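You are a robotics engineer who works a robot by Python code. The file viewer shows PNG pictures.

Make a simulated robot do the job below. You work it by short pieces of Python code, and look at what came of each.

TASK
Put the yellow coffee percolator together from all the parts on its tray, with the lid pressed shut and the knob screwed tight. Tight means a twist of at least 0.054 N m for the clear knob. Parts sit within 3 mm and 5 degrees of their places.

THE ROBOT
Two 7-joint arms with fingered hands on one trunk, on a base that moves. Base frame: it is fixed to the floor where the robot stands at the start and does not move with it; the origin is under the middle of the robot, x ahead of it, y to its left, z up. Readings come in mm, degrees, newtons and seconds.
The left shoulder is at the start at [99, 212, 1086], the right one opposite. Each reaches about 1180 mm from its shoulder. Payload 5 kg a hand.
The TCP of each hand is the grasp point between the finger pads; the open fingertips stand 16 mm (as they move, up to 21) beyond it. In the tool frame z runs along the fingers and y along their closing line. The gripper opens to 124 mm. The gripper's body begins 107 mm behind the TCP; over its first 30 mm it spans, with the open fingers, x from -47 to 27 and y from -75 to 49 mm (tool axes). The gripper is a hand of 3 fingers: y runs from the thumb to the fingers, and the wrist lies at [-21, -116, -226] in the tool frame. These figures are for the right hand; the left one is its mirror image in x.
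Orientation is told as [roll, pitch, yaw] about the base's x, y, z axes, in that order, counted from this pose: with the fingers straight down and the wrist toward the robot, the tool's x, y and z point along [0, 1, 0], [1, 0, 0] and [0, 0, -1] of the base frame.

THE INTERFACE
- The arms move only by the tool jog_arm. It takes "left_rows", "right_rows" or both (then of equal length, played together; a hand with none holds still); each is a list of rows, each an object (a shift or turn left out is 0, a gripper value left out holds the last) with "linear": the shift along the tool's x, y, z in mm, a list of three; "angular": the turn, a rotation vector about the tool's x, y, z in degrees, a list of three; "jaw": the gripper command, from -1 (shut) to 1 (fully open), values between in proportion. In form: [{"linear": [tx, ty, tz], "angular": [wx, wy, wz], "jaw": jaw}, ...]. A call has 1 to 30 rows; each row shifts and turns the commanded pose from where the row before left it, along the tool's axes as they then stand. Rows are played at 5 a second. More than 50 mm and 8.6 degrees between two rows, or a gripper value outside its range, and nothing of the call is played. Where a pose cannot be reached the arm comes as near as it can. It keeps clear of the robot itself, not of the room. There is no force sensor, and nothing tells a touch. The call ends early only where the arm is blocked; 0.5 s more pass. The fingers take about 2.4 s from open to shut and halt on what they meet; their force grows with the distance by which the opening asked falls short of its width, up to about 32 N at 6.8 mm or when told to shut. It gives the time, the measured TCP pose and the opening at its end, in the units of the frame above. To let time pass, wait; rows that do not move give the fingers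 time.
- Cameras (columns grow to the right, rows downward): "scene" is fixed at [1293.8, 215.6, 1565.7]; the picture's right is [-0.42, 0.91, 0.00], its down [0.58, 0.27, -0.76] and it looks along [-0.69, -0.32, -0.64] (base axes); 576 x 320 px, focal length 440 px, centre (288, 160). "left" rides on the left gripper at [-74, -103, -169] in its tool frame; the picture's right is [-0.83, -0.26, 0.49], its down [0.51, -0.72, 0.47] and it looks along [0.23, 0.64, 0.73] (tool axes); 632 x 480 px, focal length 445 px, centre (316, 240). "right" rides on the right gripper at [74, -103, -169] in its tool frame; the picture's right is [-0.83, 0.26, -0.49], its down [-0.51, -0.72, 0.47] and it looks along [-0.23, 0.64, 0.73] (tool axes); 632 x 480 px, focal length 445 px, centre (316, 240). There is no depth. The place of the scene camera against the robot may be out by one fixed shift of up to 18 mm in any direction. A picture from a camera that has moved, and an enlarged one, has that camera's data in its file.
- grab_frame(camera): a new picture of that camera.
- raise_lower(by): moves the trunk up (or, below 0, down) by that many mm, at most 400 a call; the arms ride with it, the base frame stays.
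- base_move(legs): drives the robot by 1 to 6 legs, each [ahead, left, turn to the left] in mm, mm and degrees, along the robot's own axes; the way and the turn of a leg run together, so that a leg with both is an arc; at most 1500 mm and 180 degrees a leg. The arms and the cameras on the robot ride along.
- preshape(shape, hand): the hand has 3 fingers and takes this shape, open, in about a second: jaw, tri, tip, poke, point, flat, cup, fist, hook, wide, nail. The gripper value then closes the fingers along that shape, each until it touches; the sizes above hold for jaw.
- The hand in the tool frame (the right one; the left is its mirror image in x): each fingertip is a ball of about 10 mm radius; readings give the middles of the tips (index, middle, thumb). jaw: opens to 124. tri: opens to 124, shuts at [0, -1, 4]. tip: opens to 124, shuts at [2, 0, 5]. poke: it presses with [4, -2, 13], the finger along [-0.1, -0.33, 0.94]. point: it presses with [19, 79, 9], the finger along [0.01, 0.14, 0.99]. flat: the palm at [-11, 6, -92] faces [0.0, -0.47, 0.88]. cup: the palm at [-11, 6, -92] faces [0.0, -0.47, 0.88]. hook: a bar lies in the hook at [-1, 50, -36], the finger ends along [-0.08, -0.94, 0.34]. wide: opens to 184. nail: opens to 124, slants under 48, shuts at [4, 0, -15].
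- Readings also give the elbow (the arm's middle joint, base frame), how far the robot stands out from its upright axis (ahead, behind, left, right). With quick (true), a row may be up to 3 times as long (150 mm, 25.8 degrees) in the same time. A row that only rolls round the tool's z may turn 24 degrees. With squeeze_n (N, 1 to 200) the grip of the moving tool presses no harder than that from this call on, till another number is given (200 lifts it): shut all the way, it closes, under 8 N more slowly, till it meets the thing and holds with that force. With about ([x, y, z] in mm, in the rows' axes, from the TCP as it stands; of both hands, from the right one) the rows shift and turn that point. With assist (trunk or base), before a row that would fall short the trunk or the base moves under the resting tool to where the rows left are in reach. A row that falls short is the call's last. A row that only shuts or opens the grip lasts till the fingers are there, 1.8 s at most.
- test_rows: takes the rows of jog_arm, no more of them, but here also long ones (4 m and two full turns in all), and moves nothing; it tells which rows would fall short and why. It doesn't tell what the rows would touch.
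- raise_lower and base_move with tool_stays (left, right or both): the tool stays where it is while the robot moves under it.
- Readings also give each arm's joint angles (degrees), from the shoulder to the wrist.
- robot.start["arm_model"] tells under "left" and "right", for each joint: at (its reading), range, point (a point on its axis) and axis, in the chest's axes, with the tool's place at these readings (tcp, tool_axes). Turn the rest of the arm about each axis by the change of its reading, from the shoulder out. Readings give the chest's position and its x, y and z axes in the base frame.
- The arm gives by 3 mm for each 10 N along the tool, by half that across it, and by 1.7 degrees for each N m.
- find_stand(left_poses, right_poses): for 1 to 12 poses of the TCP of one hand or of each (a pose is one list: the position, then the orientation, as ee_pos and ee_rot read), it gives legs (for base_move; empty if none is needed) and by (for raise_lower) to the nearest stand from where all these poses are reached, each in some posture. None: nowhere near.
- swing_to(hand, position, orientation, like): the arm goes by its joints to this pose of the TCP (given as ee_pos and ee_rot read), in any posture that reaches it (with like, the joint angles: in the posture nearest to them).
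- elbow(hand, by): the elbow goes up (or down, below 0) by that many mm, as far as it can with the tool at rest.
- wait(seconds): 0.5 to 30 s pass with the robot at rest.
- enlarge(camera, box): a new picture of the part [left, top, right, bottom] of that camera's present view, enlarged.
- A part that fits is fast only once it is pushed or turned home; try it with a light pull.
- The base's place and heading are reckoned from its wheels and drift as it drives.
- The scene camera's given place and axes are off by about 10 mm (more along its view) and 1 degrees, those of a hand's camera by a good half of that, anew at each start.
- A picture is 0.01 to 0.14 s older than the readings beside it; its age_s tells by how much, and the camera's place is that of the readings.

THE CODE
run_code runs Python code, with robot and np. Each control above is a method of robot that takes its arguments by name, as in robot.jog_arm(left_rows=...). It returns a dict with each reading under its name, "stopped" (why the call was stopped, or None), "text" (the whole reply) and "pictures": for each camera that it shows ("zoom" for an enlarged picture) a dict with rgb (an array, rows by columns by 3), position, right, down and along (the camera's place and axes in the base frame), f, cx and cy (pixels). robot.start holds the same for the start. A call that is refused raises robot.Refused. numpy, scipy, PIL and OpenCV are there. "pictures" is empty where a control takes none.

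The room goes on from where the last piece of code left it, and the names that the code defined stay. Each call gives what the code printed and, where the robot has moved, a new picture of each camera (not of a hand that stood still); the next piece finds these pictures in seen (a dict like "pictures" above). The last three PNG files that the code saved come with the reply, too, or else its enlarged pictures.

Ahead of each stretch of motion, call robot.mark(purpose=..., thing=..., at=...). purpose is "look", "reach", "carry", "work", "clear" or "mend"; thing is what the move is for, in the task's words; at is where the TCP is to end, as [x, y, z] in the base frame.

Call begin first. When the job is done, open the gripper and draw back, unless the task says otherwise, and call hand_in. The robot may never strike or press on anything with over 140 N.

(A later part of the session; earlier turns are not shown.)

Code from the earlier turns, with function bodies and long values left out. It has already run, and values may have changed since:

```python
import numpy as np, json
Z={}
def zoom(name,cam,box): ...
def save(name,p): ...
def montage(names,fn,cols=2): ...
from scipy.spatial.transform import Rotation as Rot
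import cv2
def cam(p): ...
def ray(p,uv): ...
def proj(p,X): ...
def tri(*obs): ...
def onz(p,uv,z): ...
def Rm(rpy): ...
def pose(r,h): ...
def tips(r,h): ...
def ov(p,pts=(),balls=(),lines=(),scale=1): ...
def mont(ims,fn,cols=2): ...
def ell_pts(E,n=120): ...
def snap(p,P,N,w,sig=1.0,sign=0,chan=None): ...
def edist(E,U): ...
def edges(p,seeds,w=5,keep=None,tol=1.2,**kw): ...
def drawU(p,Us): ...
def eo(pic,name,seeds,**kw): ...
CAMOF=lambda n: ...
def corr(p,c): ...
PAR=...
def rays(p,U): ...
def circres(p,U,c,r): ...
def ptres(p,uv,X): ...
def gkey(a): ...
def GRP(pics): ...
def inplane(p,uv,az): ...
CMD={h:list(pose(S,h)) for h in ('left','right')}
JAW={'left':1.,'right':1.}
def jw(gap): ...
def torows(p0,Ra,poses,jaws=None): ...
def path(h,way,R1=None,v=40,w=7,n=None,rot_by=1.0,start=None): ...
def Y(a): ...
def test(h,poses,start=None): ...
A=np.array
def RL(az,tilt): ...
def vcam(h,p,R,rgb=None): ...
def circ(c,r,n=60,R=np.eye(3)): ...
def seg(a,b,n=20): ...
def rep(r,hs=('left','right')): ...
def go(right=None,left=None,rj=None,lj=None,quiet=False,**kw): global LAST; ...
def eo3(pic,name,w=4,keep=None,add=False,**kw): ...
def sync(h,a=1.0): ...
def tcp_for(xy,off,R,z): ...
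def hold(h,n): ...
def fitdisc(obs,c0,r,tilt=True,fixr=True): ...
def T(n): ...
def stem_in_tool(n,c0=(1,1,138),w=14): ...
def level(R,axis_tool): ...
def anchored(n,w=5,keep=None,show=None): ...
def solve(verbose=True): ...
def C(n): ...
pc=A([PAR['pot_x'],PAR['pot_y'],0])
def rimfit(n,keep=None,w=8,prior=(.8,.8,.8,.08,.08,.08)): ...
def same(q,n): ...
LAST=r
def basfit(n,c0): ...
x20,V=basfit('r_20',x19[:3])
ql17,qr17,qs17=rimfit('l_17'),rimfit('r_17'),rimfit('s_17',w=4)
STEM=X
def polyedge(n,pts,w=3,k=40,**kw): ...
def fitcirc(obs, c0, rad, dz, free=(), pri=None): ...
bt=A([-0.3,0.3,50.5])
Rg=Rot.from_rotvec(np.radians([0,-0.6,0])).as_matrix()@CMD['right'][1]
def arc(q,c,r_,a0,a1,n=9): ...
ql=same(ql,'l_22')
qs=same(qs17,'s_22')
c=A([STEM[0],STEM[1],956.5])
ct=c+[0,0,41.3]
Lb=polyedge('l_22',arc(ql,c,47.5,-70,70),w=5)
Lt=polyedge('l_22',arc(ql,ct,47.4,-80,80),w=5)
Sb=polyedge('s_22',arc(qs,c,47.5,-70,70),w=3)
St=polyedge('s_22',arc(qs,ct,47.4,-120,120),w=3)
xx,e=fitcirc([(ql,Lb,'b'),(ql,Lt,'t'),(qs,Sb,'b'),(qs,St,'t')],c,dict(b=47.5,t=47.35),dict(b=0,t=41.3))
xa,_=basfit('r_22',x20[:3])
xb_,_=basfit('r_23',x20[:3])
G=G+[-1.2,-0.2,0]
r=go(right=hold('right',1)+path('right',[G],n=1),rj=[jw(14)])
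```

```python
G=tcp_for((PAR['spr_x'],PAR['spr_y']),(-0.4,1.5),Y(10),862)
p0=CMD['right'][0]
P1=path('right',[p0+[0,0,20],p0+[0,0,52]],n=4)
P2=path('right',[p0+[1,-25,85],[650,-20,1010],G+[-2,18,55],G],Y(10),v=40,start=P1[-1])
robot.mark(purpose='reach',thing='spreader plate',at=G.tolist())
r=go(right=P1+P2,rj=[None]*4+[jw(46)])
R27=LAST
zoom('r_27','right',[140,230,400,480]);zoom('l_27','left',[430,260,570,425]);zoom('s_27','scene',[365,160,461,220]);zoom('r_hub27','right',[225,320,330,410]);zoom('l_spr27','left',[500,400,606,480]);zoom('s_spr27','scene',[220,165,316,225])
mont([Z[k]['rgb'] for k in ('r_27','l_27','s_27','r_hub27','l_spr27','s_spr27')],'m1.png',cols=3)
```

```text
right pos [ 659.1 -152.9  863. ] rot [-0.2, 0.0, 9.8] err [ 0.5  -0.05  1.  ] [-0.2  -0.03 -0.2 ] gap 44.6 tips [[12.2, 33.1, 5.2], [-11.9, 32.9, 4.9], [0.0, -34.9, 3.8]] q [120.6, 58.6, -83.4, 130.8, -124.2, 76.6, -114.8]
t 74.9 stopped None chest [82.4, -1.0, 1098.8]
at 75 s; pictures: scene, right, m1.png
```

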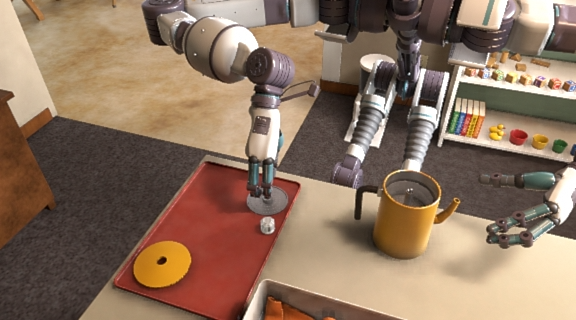

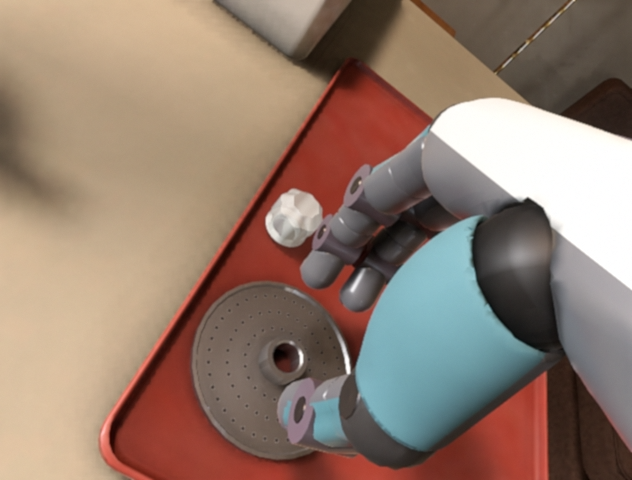

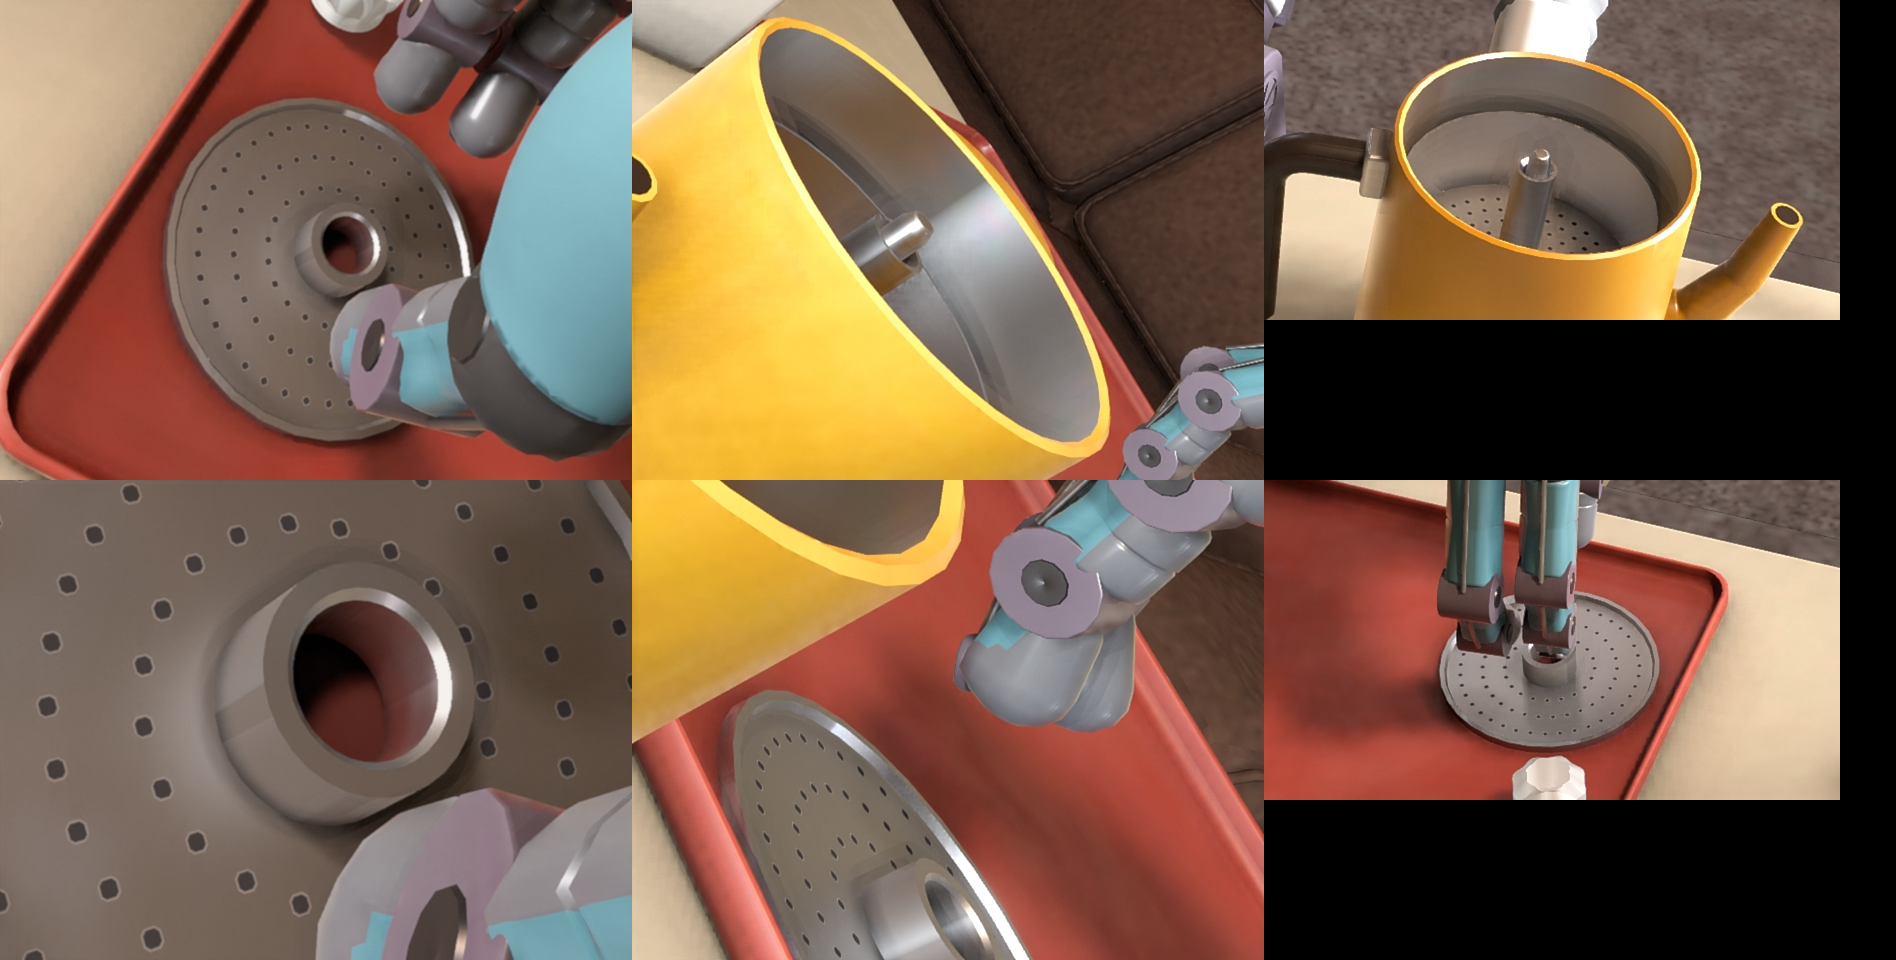

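```python
ql,qs=rimfit('l_27'),rimfit('s_27',w=4)
X,e=tri((ql,(290,223)),(qs,(279,154)));print('stem top',X,e,X-pc)
Xt,e=tri((ql,(265,245)),(qs,(274,170)));print('tube top',Xt,e,Xt-pc)
Sb=polyedge('s_27',[(146,145),(175,122),(230,110),(300,121),(360,155),(392,205)]);Lb=polyedge('l_27',[(142,119),(190,150),(240,205),(310,300),(345,365)])
print('basket rim',fitcirc([(qs,Sb,'t'),(ql,Lb,'t')],[641,160,928],dict(t=47.5),dict(t=0),pri=.5))
Vr,E=edges(Z['r_27'],[(163,240),(195,145),(300,98),(400,125),(455,195),(470,260),(190,345),(260,418),(340,440),(390,430)],w=4,keep=lambda U:~((U[:,0]>385)&(U[:,1]>265)))
Ht,E=edges(Z['r_hub27'],[(263,180),(285,110),(350,81),(430,108),(473,200),(455,280),(385,316),(300,280)],w=4)
Hi,E=edges(Z['r_hub27'],[(292,190),(308,135),(355,107),(420,130),(452,205),(435,265),(385,290),(320,260)],w=4)
Hb=polyedge('r_hub27',[(240,143),(217,205),(232,280),(285,333),(335,345)],w=4)
q,qh=T('r_27'),T('r_hub27')
xs,e=fitcirc([(q,Vr,'r'),(qh,Ht,'h'),(qh,Hi,'i'),(qh,Hb,'b')],[0,1,55],dict(r=48.8,h=11.5,i=8.5,b=11.5),dict(r=0,h=-11,i=-11,b=1),free=[('r','h'),('r','i'),('z','h'),('z','i'),('z','b')],pri=1.0);print(xs,e)
print('rim z',863-xs[2])
mont([drawU(Z['r_27'],[Vr]),drawU(Z['r_hub27'],[Ht,Hi,Hb]),drawU(Z['s_27'],[Sb]),drawU(Z['l_27'],[Lb])],'m1.png')
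```

```text
l_27 shift [ 3.66  0.01  0.68  0.2   0.67 -0.14] 100 0.13
s_27 shift [ 0.16 -0.82 -4.12 -0.05  0.06 -0.24] 105 0.08
stem top [640.97 159.99 953.04] [0.0, 0.0] [ -0.08  -0.83 953.04]
tube top [640.69 159.3  944.78] [0.4, 0.4] [ -0.36  -1.52 944.78]
basket rim (array([641.04, 157.22, 929.42,   1.37,   0.39]), 0.16)
[ 0.49  0.84 54.14  0.13  0.38  0.43  0.59  0.98  0.55  1.71] 0.05
rim z 808.8602832015174
at 75 s; pictures: m1.png
```

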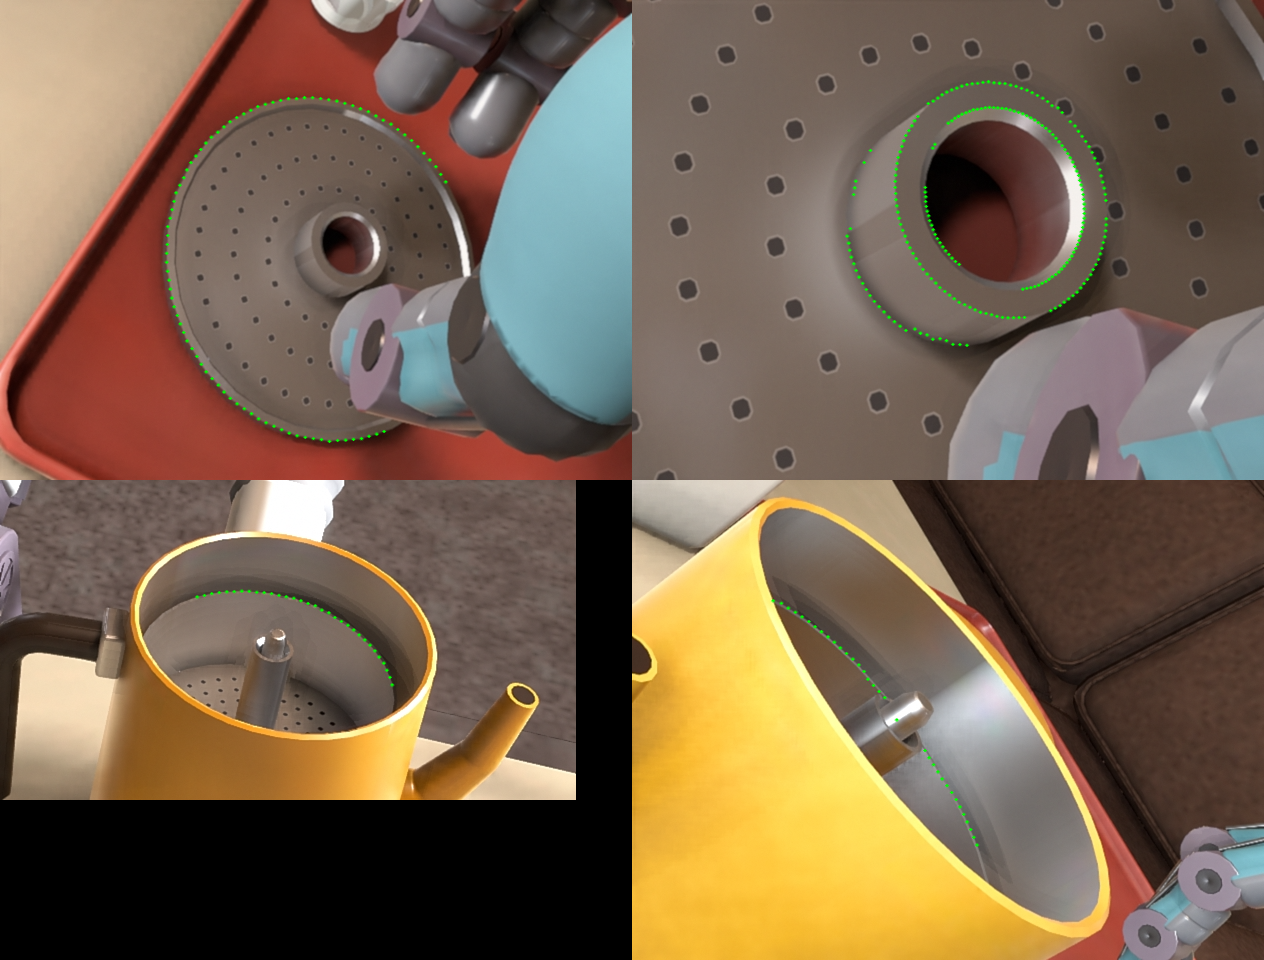

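```python
STEM=A([640.97,159.99,952.9])
Rc=CMD['right'][1];G=CMD['right'][0]+Rc@A([0.8,-0.5,41.7]);print(G)
robot.mark(purpose='reach',thing='spreader plate',at=G.tolist())
P=path('right',[G],v=13);n=len(P)
r=go(right=P+[P[-1]]*4,rj=[None]*(n+1)+[-1],squeeze_n=9)
zoom('r_28','right',[170,200,440,480]);zoom('l_28','left',[500,400,606,480]);zoom('s_28','scene',[220,165,316,225])
mont([Z[k]['rgb'] for k in ('r_28','l_28','s_28')],'m1.png',cols=3)
```

```text
[ 657.96 -152.14  820.3 ]
right pos [ 658.4 -152.7  824.7] rot [-0.1, 0.2, 9.8] err [ 0.44 -0.56  4.4 ] [-0.13  0.18 -0.2 ] gap 22.7 tips [[12.9, 21.6, 5.4], [-11.3, 22.6, 4.4], [-0.5, -24.6, 4.9]] q [117.7, 58.5, -85.8, 130.5, -128.6, 74.2, -113.5]
t 77.2 stopped None chest [83.4, 0.4, 1099.2]
at 77 s; pictures: scene, right, m1.png
```

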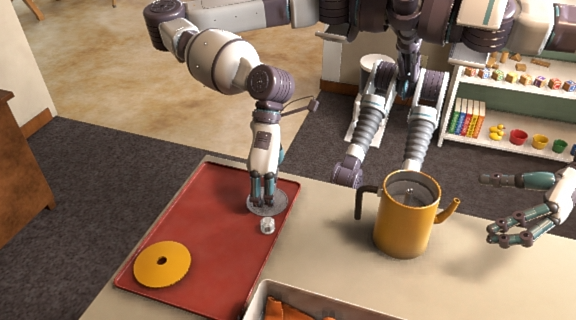

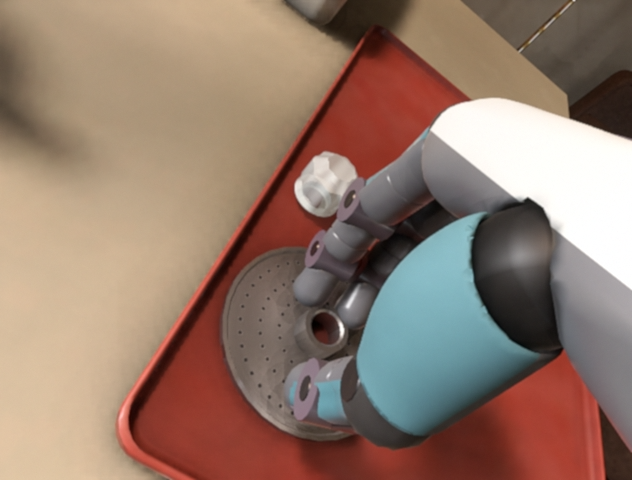

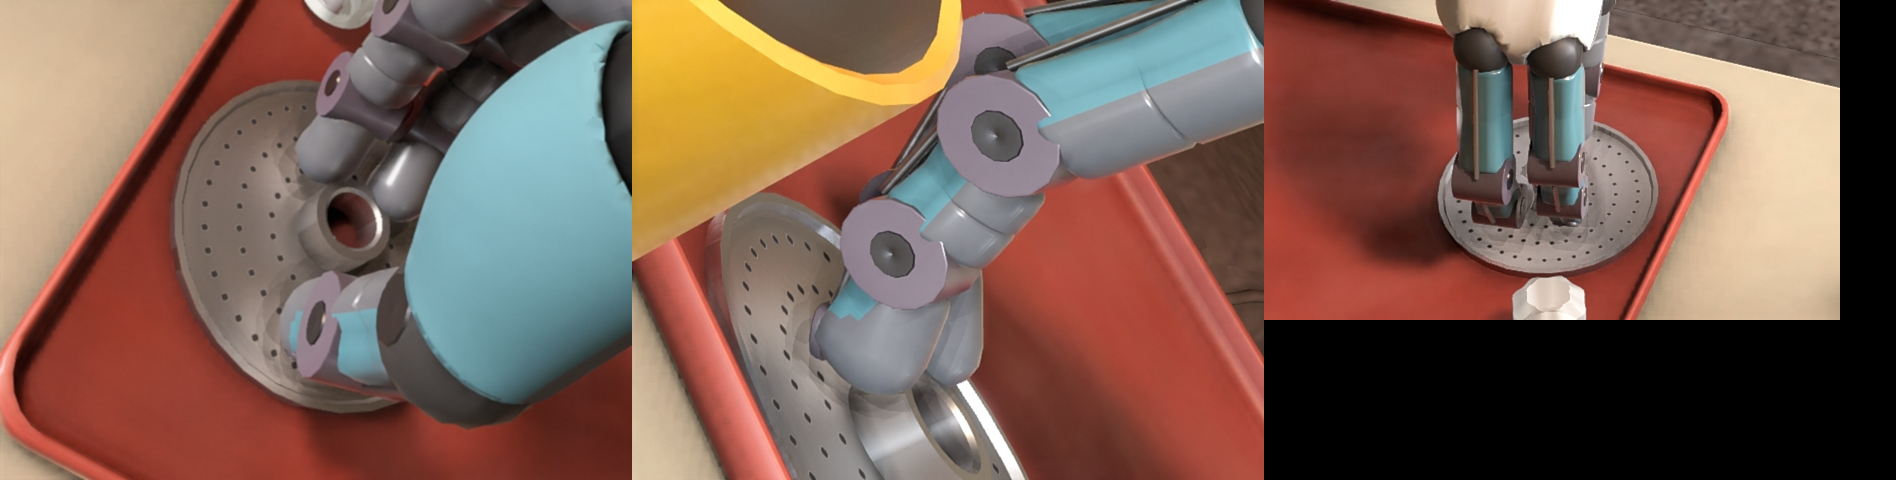

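```python
R28=LAST
zoom('r_hub28','right',[270,270,390,400])
q,qh=T('r_28'),T('r_hub28')
Vr,E=edges(Z['r_28'],[(171,215),(195,130),(280,80),(315,82),(190,305),(250,380),(340,411),(390,405)],w=4,keep=lambda U:~((U[:,0]>315)&(U[:,1]<395)))
def sprfit(n,nh,c0):
    q,qh=T(n),T(nh)
    Vr,E=edges(Z[n],proj(q,circ(c0,48.8,24)),w=7,keep=lambda U:~((U[:,0]>315)&(U[:,1]<398)))
    x,e=fitcirc([(q,Vr,'r')],c0,dict(r=48.8),dict(r=0),pri=.2);R=Rot.from_rotvec(np.radians([x[3],x[4],0])).as_matrix()
    Ht,E=edges(Z[nh],proj(qh,circ(x[:3]+R@[0,0,-10],11.9,24,R)),w=6)
    x,e=fitcirc([(q,Vr,'r'),(qh,Ht,'h')],x[:3],dict(r=48.8,h=11.93),dict(r=0,h=-10));print('spreader rim centre in tool',x,e);return x,Vr,Ht
x28,Vr,Ht=sprfit('r_28','r_hub28',[0,1,16])
mont([drawU(Z['r_28'],[Vr]),ov(qh,balls=[(A(t),9.5) for t in R28['right_fingertips']],lines=[circ(x28[:3]+[0,0,-10],11.9)]),ov(C('l_28'),balls=[(t,9.5) for t in tips(R28,'right')])],'m1.png',cols=3)
```

```text
spreader rim centre in tool [ 1.11  0.98 11.2   0.47  2.77] 0.3
at 77 s; pictures: m1.png
```

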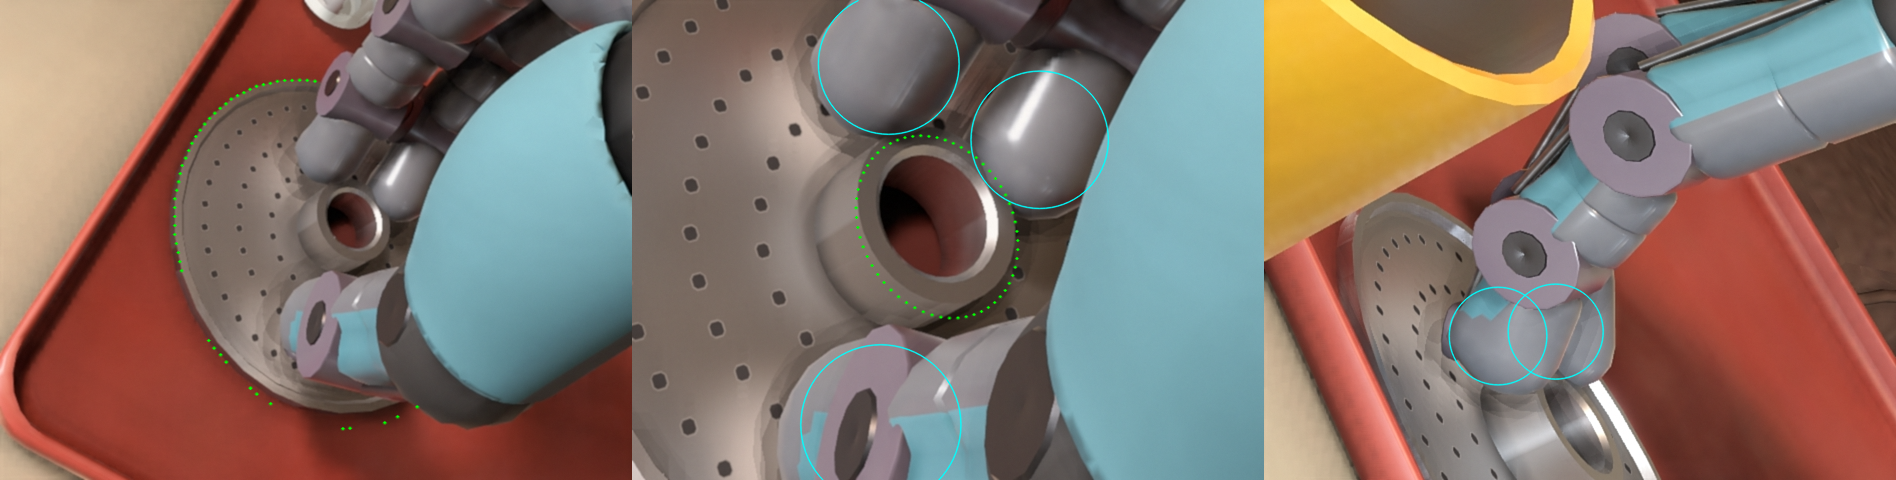

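```python
Vr=np.r_[polyedge('r_28',[(315,81),(280,80),(230,97),(192,135),(171,215),(190,305),(250,380),(300,404),(340,411),(385,407)],w=3,k=70)]
Ht,E=edges(Z['r_hub28'],[(226,205),(245,155),(295,134),(355,162),(383,235),(365,285),(315,307),(255,275)],w=4)
x28,e=fitcirc([(q,Vr,'r'),(qh,Ht,'h')],[0,1,16],dict(r=48.8,h=11.93),dict(r=0,h=-10),pri=.3);print(x28,e)
for t in R28['right_fingertips']: print(t,np.hypot(t[0]-x28[0],t[1]-x28[1])-11.93)
mont([drawU(Z['r_28'],[Vr]),drawU(Z['r_hub28'],[Ht])],'m1.png')
```

```text
[-0.1   5.1  15.6   0.03  0.62] 0.04
[12.9, 21.6, 5.4] 9.079681216764556
[-11.3, 22.6, 4.4] 8.850855910551484
[-0.5, -24.6, 4.9] 17.76813538272192
at 77 s; pictures: m1.png
```

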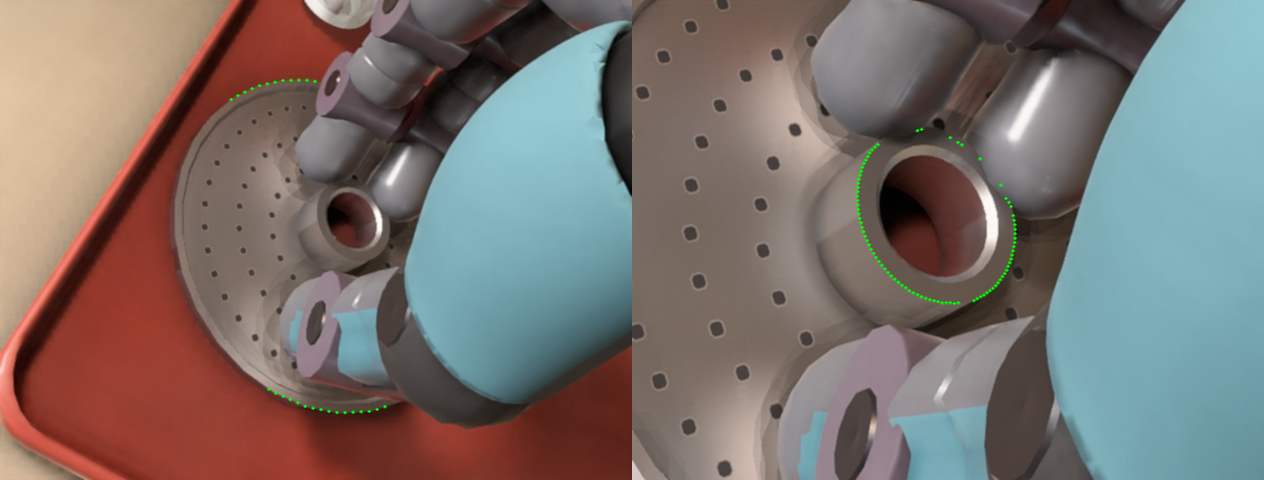

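```python
Rc=CMD['right'][1];p1=CMD['right'][0]+[0,0,3.6]
piv=A([0,-24.6,18.3]);Rg=Rc@Rot.from_rotvec(np.radians([3.5,0,0])).as_matrix()
G=p1+Rc@piv-Rg@piv+Rc@A([0,3.0,0])
robot.mark(purpose='mend',thing='spreader plate',at=G.tolist())
mid=Rc@Rot.from_rotvec(np.radians([1.5,0,0])).as_matrix()
P=[(p1+[0,0,1.0],Rc),((p1+G)/2+[0,0,1],mid),(G+[0,0,.5],Rg),(G,Rg),(G,Rg),(G,Rg),(G,Rg),(G,Rg),(G,Rg)]
r=go(right=P,rj=[jw(31),None,None,None,None,-1],squeeze_n=11)
R29=LAST
zoom('r_29','right',[170,200,440,480]);zoom('l_29','left',[500,400,606,480]);zoom('r_hub29','right',[270,270,390,400])
mont([Z[k]['rgb'] for k in ('r_29','l_29','r_hub29')],'m1.png',cols=3)
```

```text
right pos [ 662.  -151.   824.2] rot [-0.4, 3.4, 9.8] err [0.03 0.44 1.84] [-0.38 -0.17 -0.18] gap 15.1 tips [[12.0, 12.7, 3.6], [-13.2, 15.2, 4.5], [-0.9, -19.5, 3.9]] q [118.4, 57.1, -85.5, 128.2, -124.5, 75.5, -115.5]
t 80.1 stopped None chest [83.4, 0.2, 1099.2]
at 80 s; pictures: scene, right, m1.png
```

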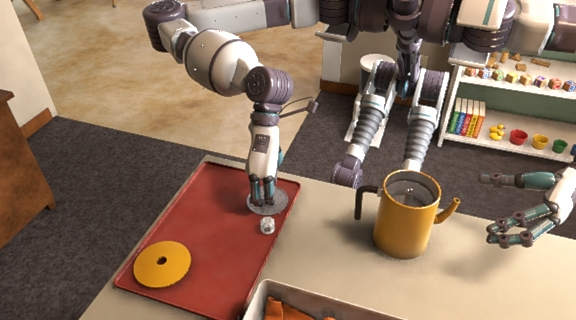

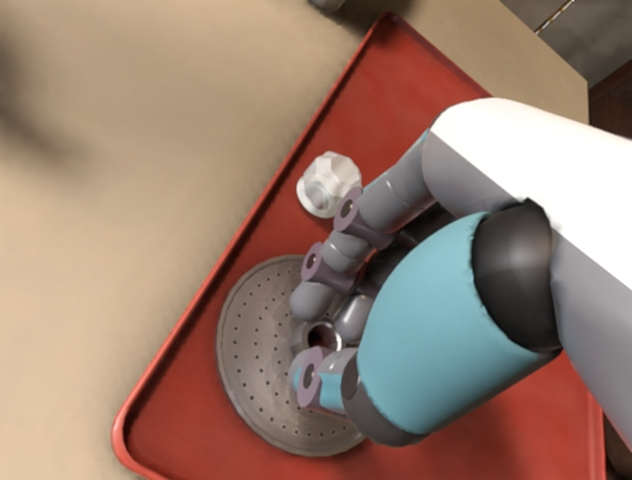

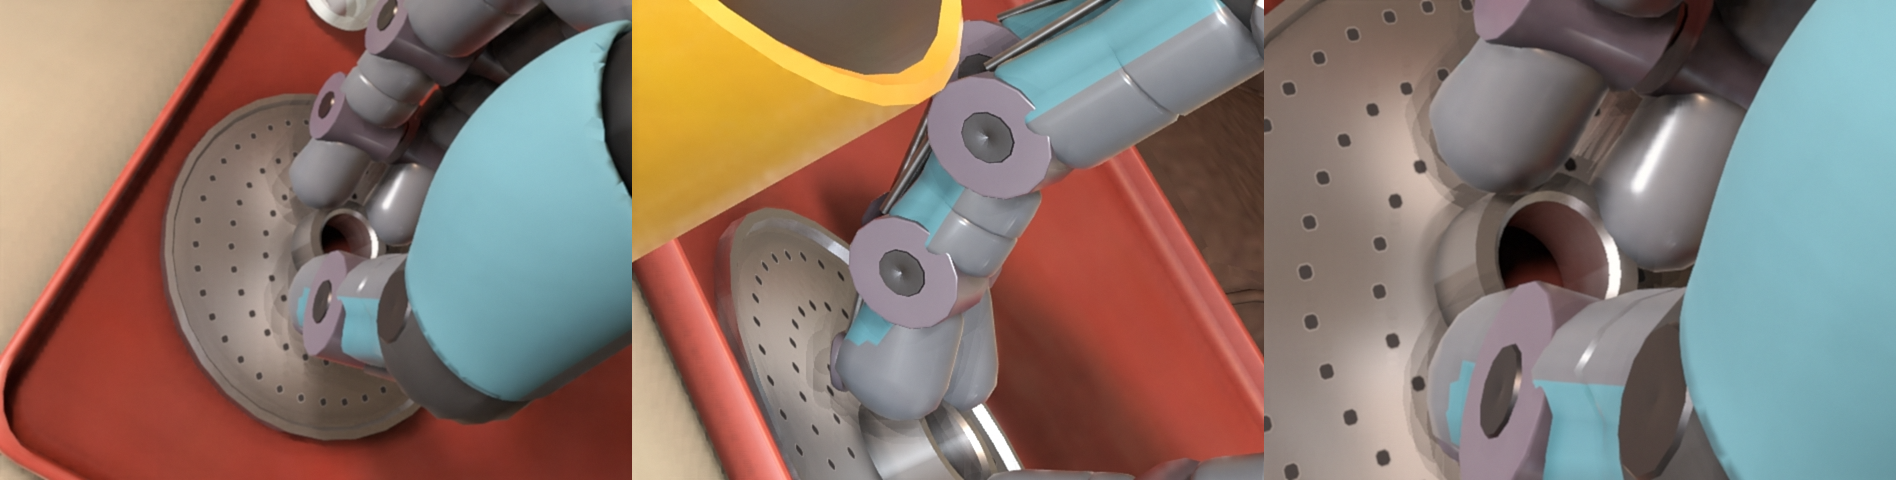

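```python
def sprfit(n,c0,t0=(0,0)):
    q=T(n);x=np.r_[c0,t0]
    for w in (5,3):
        R=Rot.from_rotvec(np.radians([x[3],x[4],0])).as_matrix()
        E=cv2.fitEllipse(proj(q,circ(x[:3],48.8,24,R)).astype(np.float32));P,N=ell_pts(E);U,ok=snap(Z[n],P,N,w,sign=1,chan=(1,-1.6,0));ok&=~((U[:,0]>312)&(U[:,1]<412))&(U[:,0]<410);U=U[ok]
        x,e=fitcirc([(q,U,'r')],x[:3],dict(r=48.8),dict(r=0),pri=.03)
    print(n,'spreader in tool',x,e,len(U));return x,U
x29,U29=sprfit('r_29',[0,-2,15],(-3.5,0))
G=CMD['right'][0]+[0,0,25]
robot.mark(purpose='carry',thing='spreader plate',at=G.tolist())
r=go(right=path('right',[G],v=9))
zoom('r_30','right',[170,200,440,480]);zoom('l_30','left',[500,385,632,480]);zoom('s_30','scene',[220,160,316,225])
x30,U30=sprfit('r_30',x29[:3],x29[3:5])
mont([drawU(Z['r_29'],[U29]),drawU(Z['r_30'],[U30]),Z['l_30']['rgb'],Z['s_30']['rgb']],'m1.png')
```

```text
r_29 spreader in tool [-0.52 -1.39 15.72 -2.83  0.52] 0.06 72
right pos [ 661.7 -151.6  848.1] rot [-0.3, 3.4, 9.8] err [-0.27 -0.16  0.74] [-0.28 -0.15 -0.18] gap 0.0 tips [[12.5, 6.2, 4.9], [-12.5, 6.4, 5.4], [-0.4, -9.6, 3.3]] q [120.0, 57.2, -84.0, 128.4, -122.0, 77.0, -116.2]
t 81.6 stopped None chest [83.7, 0.2, 1099.2]
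r_30 spreader in tool [ 0.09 -0.77 38.84 12.75 15.17] 0.32 12
at 82 s; pictures: scene, right, m1.png
```

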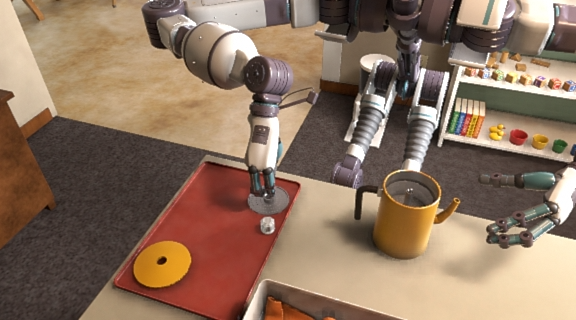

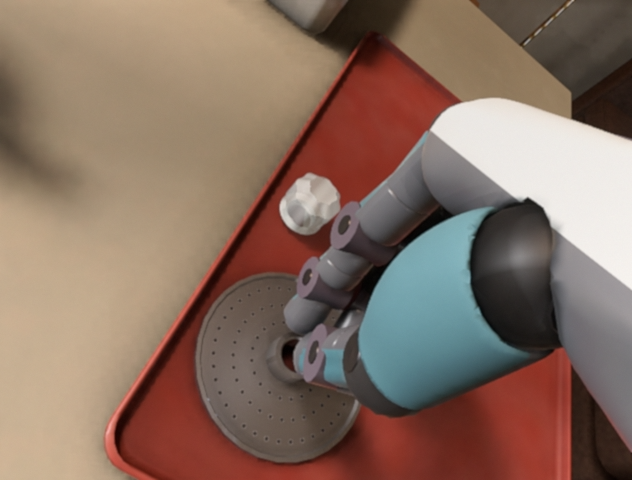

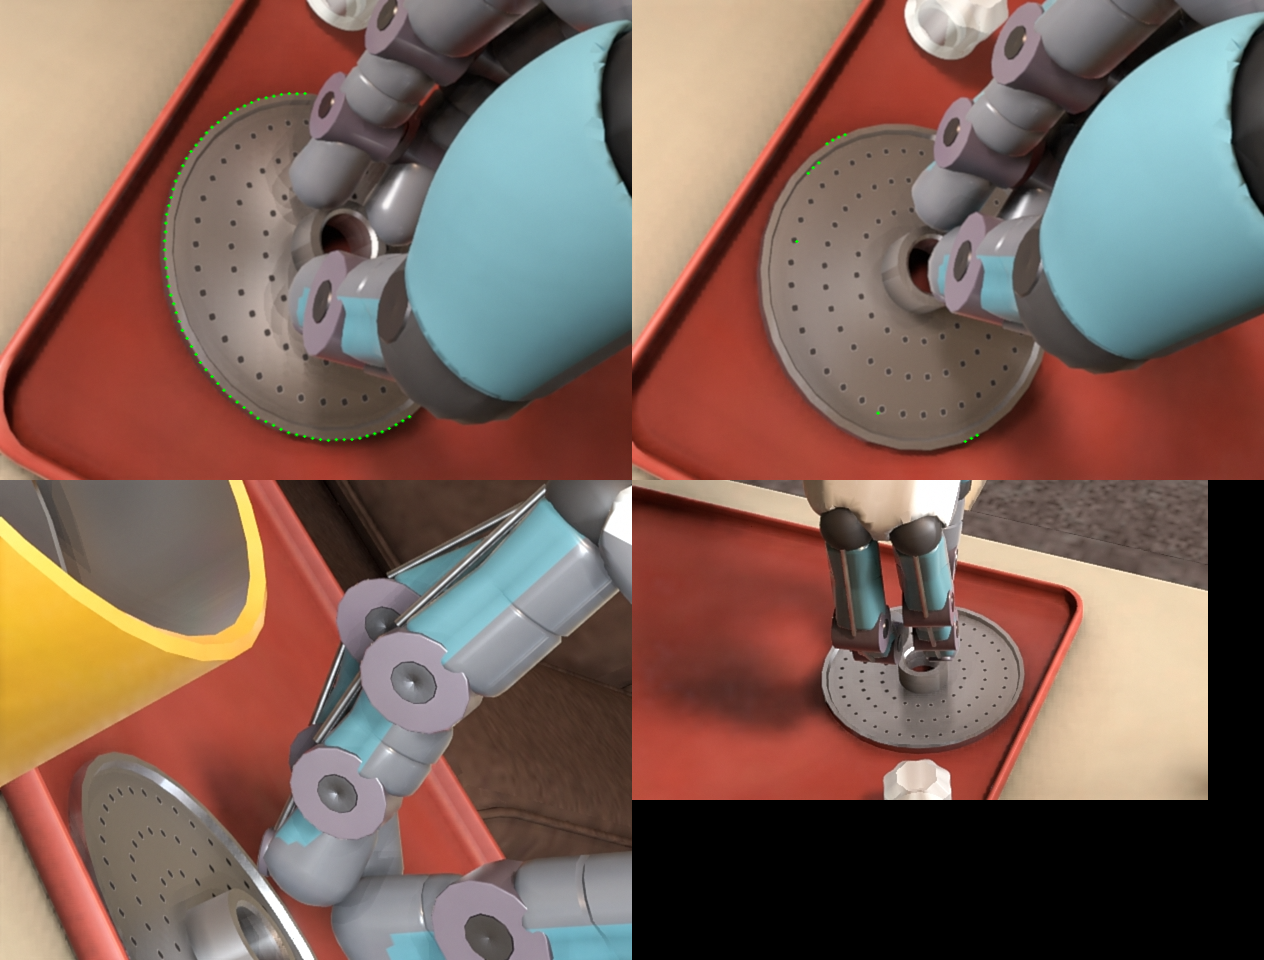

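```python
p,R=pose(R29,'right');SPR=p+R@x29[:3];print('spreader at',SPR)
sync('right',0.5)
G=tcp_for(SPR,(2,0),Y(10),868)
robot.mark(purpose='mend',thing='spreader plate',at=G.tolist())
r=go(right=path('right',[G],Y(10),n=2))
r=robot.preshape(shape='nail',hand='right');LAST=r;JAW['right']=1.;rep(r,['right'])
r=go(right=hold('right',1),rj=[jw(34)])
R31=LAST
zoom('r_31','right',[170,200,440,480]);zoom('l_31','left',[510,375,632,480]);zoom('s_31','scene',[220,155,316,225])
mont([ov(T('r_31'),balls=[(A(t),9.5) for t in R31['right_fingertips']]),ov(C('l_31'),balls=[(t,9.5) for t in tips(R31,'right')]),Z['s_31']['rgb']],'m1.png',cols=3)
```

```text
spreader at [ 659.83 -152.02  808.59]
right pos [ 660.  -153.4  869. ] rot [0.1, 0.2, 10.0] err [-0.17  0.59  1.  ] [ 0.06  0.21 -0.  ] gap 0.0 tips [[12.3, 4.1, 4.9], [-13.4, 3.0, 3.7], [0.5, -6.6, 3.1]] q [121.5, 58.7, -83.8, 130.3, -123.0, 76.1, -115.4]
t 82.5 stopped None chest [83.6, 0.2, 1099.7]
right pos [ 660.2 -153.4  868.9] rot [0.2, 0.3, 10.0] err [0.03 0.59 0.9 ] [ 0.14  0.33 -0.  ] gap 113.5 tips [[2.1, 68.3, 3.3], [-13.5, -6.4, -54.4], [-0.2, -69.1, 2.2]] q [121.5, 58.7, -83.8, 130.3, -123.0, 76.1, -115.5]
t 83.5 stopped None chest [83.6, 0.2, 1099.7]
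right pos [ 660.2 -153.4  868.8] rot [0.2, 0.3, 10.0] err [0.03 0.59 0.8 ] [ 0.14  0.33 -0.  ] gap 33.1 tips [[3.9, 25.1, -14.8], [-13.3, -4.7, -57.3], [3.1, -27.5, -16.9]] q [121.5, 58.7, -83.8, 130.3, -123.0, 76.1, -115.5]
t 86.1 stopped None chest [83.6, 0.2, 1099.7]
at 86 s; pictures: scene, right, m1.png
```

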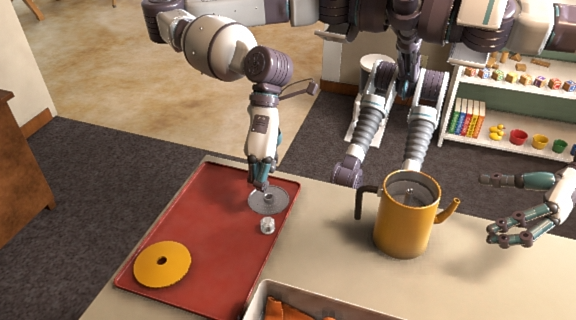

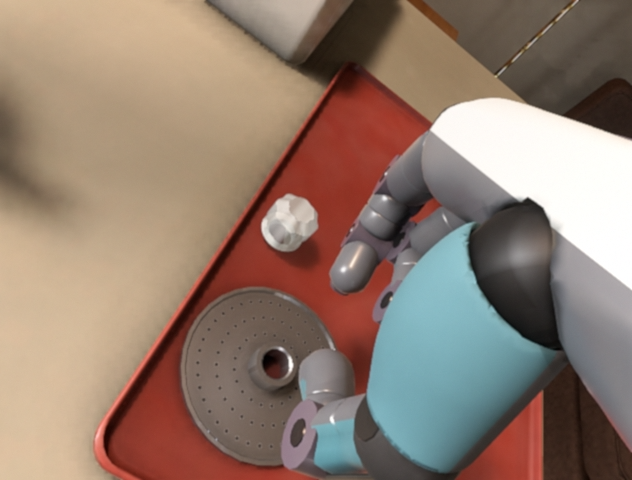

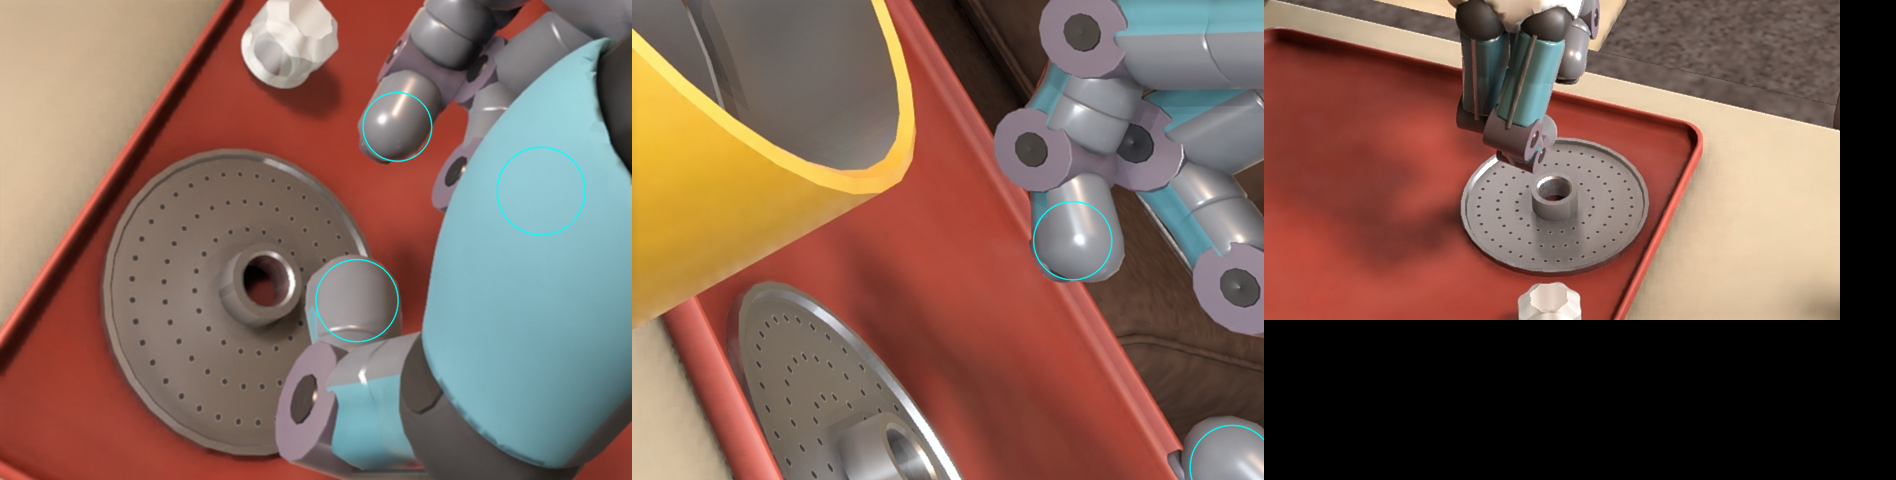

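```python
p,R=pose(R31,'right');ql=C('l_31');qr=C('r_31')
X,e=tri((ql,(400,150)),(qr,(398,53)));print('index DIP face',R.T@(X-p),e)
o,d=ray(ql,(450,33));o=R.T@(o-p);d=R.T@d
for xx in (18,24,30): print('PIP',o+d*(xx-o[0])/d[0])
o,d=ray(T('r_31'),(303,398))
for xx in (12,15,18): print('thumb IP',o+d*(xx-o[0])/d[0])
o,d=ray(T('r_29'),(322,300))
for xx in (10,13): print('thumb IP in tri',o+d*(xx-o[0])/d[0])
X,e=tri((C('l_29'),(269,273)),(C('r_29'),(328,105)));p2,R2_=pose(R29,'right');print('index DIP face in tri',R2_.T@(X-p2),e)
Vr,E=edges(Z['r_31'],[(101,285),(130,195),(225,149),(320,180),(366,245),(130,380),(195,440),(265,456)],w=4,keep=lambda U:~((U[:,0]>270)&(U[:,1]>255)))
Ht,E=edges(Z['r_31'],[(233,275),(245,250),(265,243),(292,258),(302,290),(290,314),(270,319),(243,302)],w=2)
x31,e=fitcirc([(T('r_31'),Vr,'r'),(T('r_31'),Ht,'h')],[2,0,60],dict(r=48.8,h=11.93),dict(r=0,h=-10),pri=.5);print(x31,e)
```

```text
index DIP face [ 11.69  44.21 -20.59] [0.4, 0.4]
PIP [ 18.    60.26 -48.44]
PIP [ 24.    58.71 -49.91]
PIP [ 30.    57.16 -51.38]
thumb IP [ 12.   -54.59 -23.08]
thumb IP [ 15.   -56.86 -29.99]
thumb IP [ 18.   -59.13 -36.89]
thumb IP in tri [ 10.   -29.64 -13.22]
thumb IP in tri [ 13.   -32.99 -20.37]
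index DIP face in tri [ 23.45  21.18 -13.29] [0.4, 0.4]
[ 3.33 -2.69 59.34 -0.06  0.26] 0.06
at 86 s; pictures: none, as the robot has not moved
```

```python
Rc=CMD['right'][1];G=CMD['right'][0]+Rc@A([-0.2,-2.0,66.2]);print(G)
robot.mark(purpose='reach',thing='spreader plate',at=G.tolist())
p0=CMD['right'][0]
P=path('right',[G+[0,0,30],G+[0,0,6]],v=22);P+=path('right',[G],n=2,start=P[-1])
r=go(right=P)
zoom('r_32','right',[170,170,440,450]);zoom('l_32','left',[500,400,606,480])
def sprfit(n,c0,t0=(0,0),ex=lambda U:U[:,0]>312):
    q=T(n);x=np.r_[c0,t0]
    for w in (9,4,3):
        R=Rot.from_rotvec(np.radians([x[3],x[4],0])).as_matrix()
        E=cv2.fitEllipse(proj(q,circ(x[:3],48.8,24,R)).astype(np.float32));P,N=ell_pts(E);U,ok=snap(Z[n],P,N,w,sign=1,chan=(1,-1.6,0));ok&=~ex(U);U=U[ok]
        x,e=fitcirc([(q,U,'r')],x[:3],dict(r=48.8),dict(r=0),pri=.1)
    print(n,'spreader in tool',x,e,len(U));return x,U
x32,U=sprfit('r_32',[3.5,-0.7,-6.5],ex=lambda U:U[:,0]>340)
mont([drawU(Z['r_32'],[U]),Z['l_32']['rgb']],'m1.png')
```

```text
[ 658.24 -154.53  801.8 ]
right pos [ 659.3 -153.6  802.6] rot [0.2, 0.2, 10.0] err [1.06 0.93 0.8 ] [ 0.16  0.23 -0.  ] gap 33.6 tips [[3.4, 26.4, -13.9], [-13.3, -4.7, -57.3], [2.9, -28.1, -15.6]] q [115.4, 58.7, -86.2, 129.9, -130.9, 72.6, -113.6]
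t 87.6 stopped None chest [83.5, 0.2, 1099.7]
r_32 spreader in tool [ 3.88 -2.91 -7.45  0.55 -0.52] 0.06 53
at 88 s; pictures: scene, right, m1.png
```

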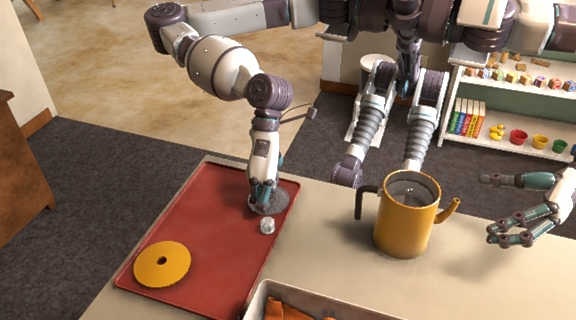

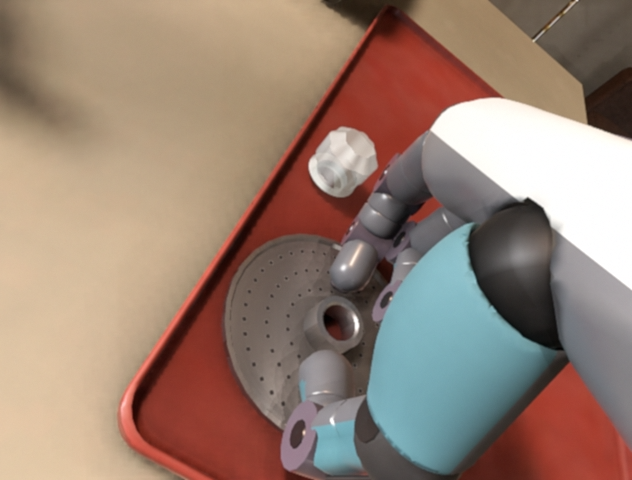

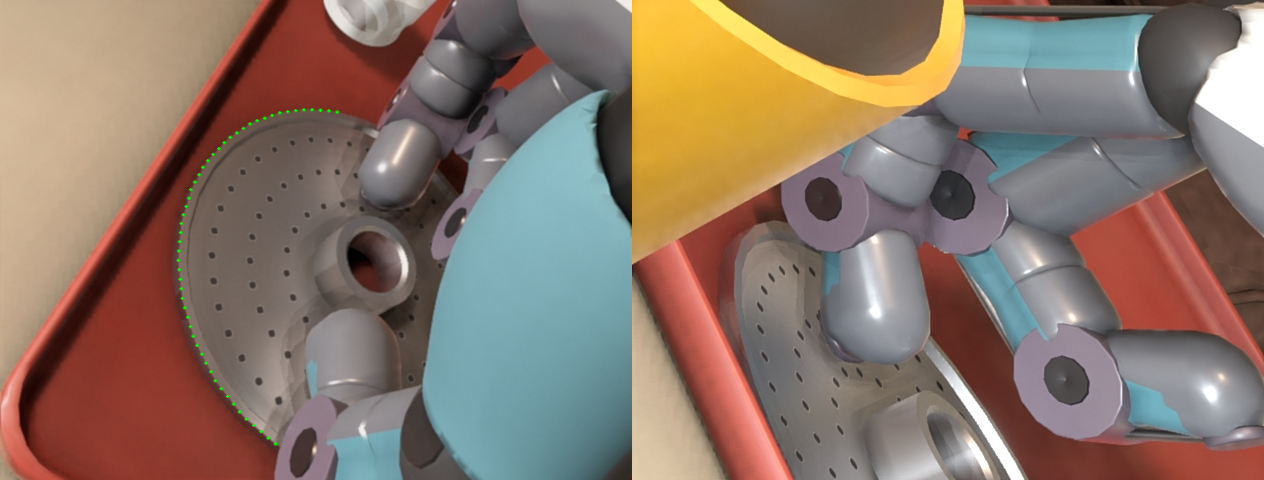

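```python
r=go(right=hold('right',2),rj=[-1],squeeze_n=6)
zoom('r_33','right',[170,170,440,450])
x33,U=sprfit('r_33',x32[:3],ex=lambda U:U[:,0]>340)
G=CMD['right'][0]+[0,0,28]
robot.mark(purpose='carry',thing='spreader plate',at=G.tolist())
if 17<r['right_finger_gap']<27: r=go(right=path('right',[G],n=5))
zoom('r_34','right',[170,170,440,450]);zoom('l_34','left',[500,385,632,480]);zoom('s_34','scene',[220,160,316,225])
x34,U34=sprfit('r_34',x33[:3],ex=lambda U:U[:,0]>340)
mont([drawU(Z['r_33'],[U]),drawU(Z['r_34'],[U34]),Z['l_34']['rgb'],Z['s_34']['rgb']],'m1.png')
```

```text
right pos [ 659.9 -154.2  802.7] rot [0.2, 0.3, 10.0] err [1.66 0.33 0.9 ] [ 0.14  0.33 -0.  ] gap 20.2 tips [[6.2, 18.2, -15.0], [-12.9, -5.1, -60.8], [4.5, -22.1, -17.4]] q [115.3, 58.7, -86.2, 129.9, -131.0, 72.6, -113.6]
t 88.9 stopped None chest [83.6, 0.1, 1099.6]
r_33 spreader in tool [ 4.13 -3.32 -7.85  0.53 -0.01] 0.05 55
right pos [ 659.5 -154.1  831.4] rot [0.2, 0.3, 10.0] err [1.26 0.43 1.6 ] [ 0.14  0.33 -0.  ] gap 17.0 tips [[4.6, 17.5, -14.4], [-12.9, -3.4, -71.5], [3.5, -22.2, -16.0]] q [118.2, 58.8, -85.4, 130.4, -127.5, 74.1, -114.3]
t 90.2 stopped None chest [83.6, 0.2, 1099.4]
r_34 spreader in tool [  5.6   -8.79 -18.68   5.28  -5.83] 0.18 47
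at 90 s; pictures: scene, right, m1.png
```

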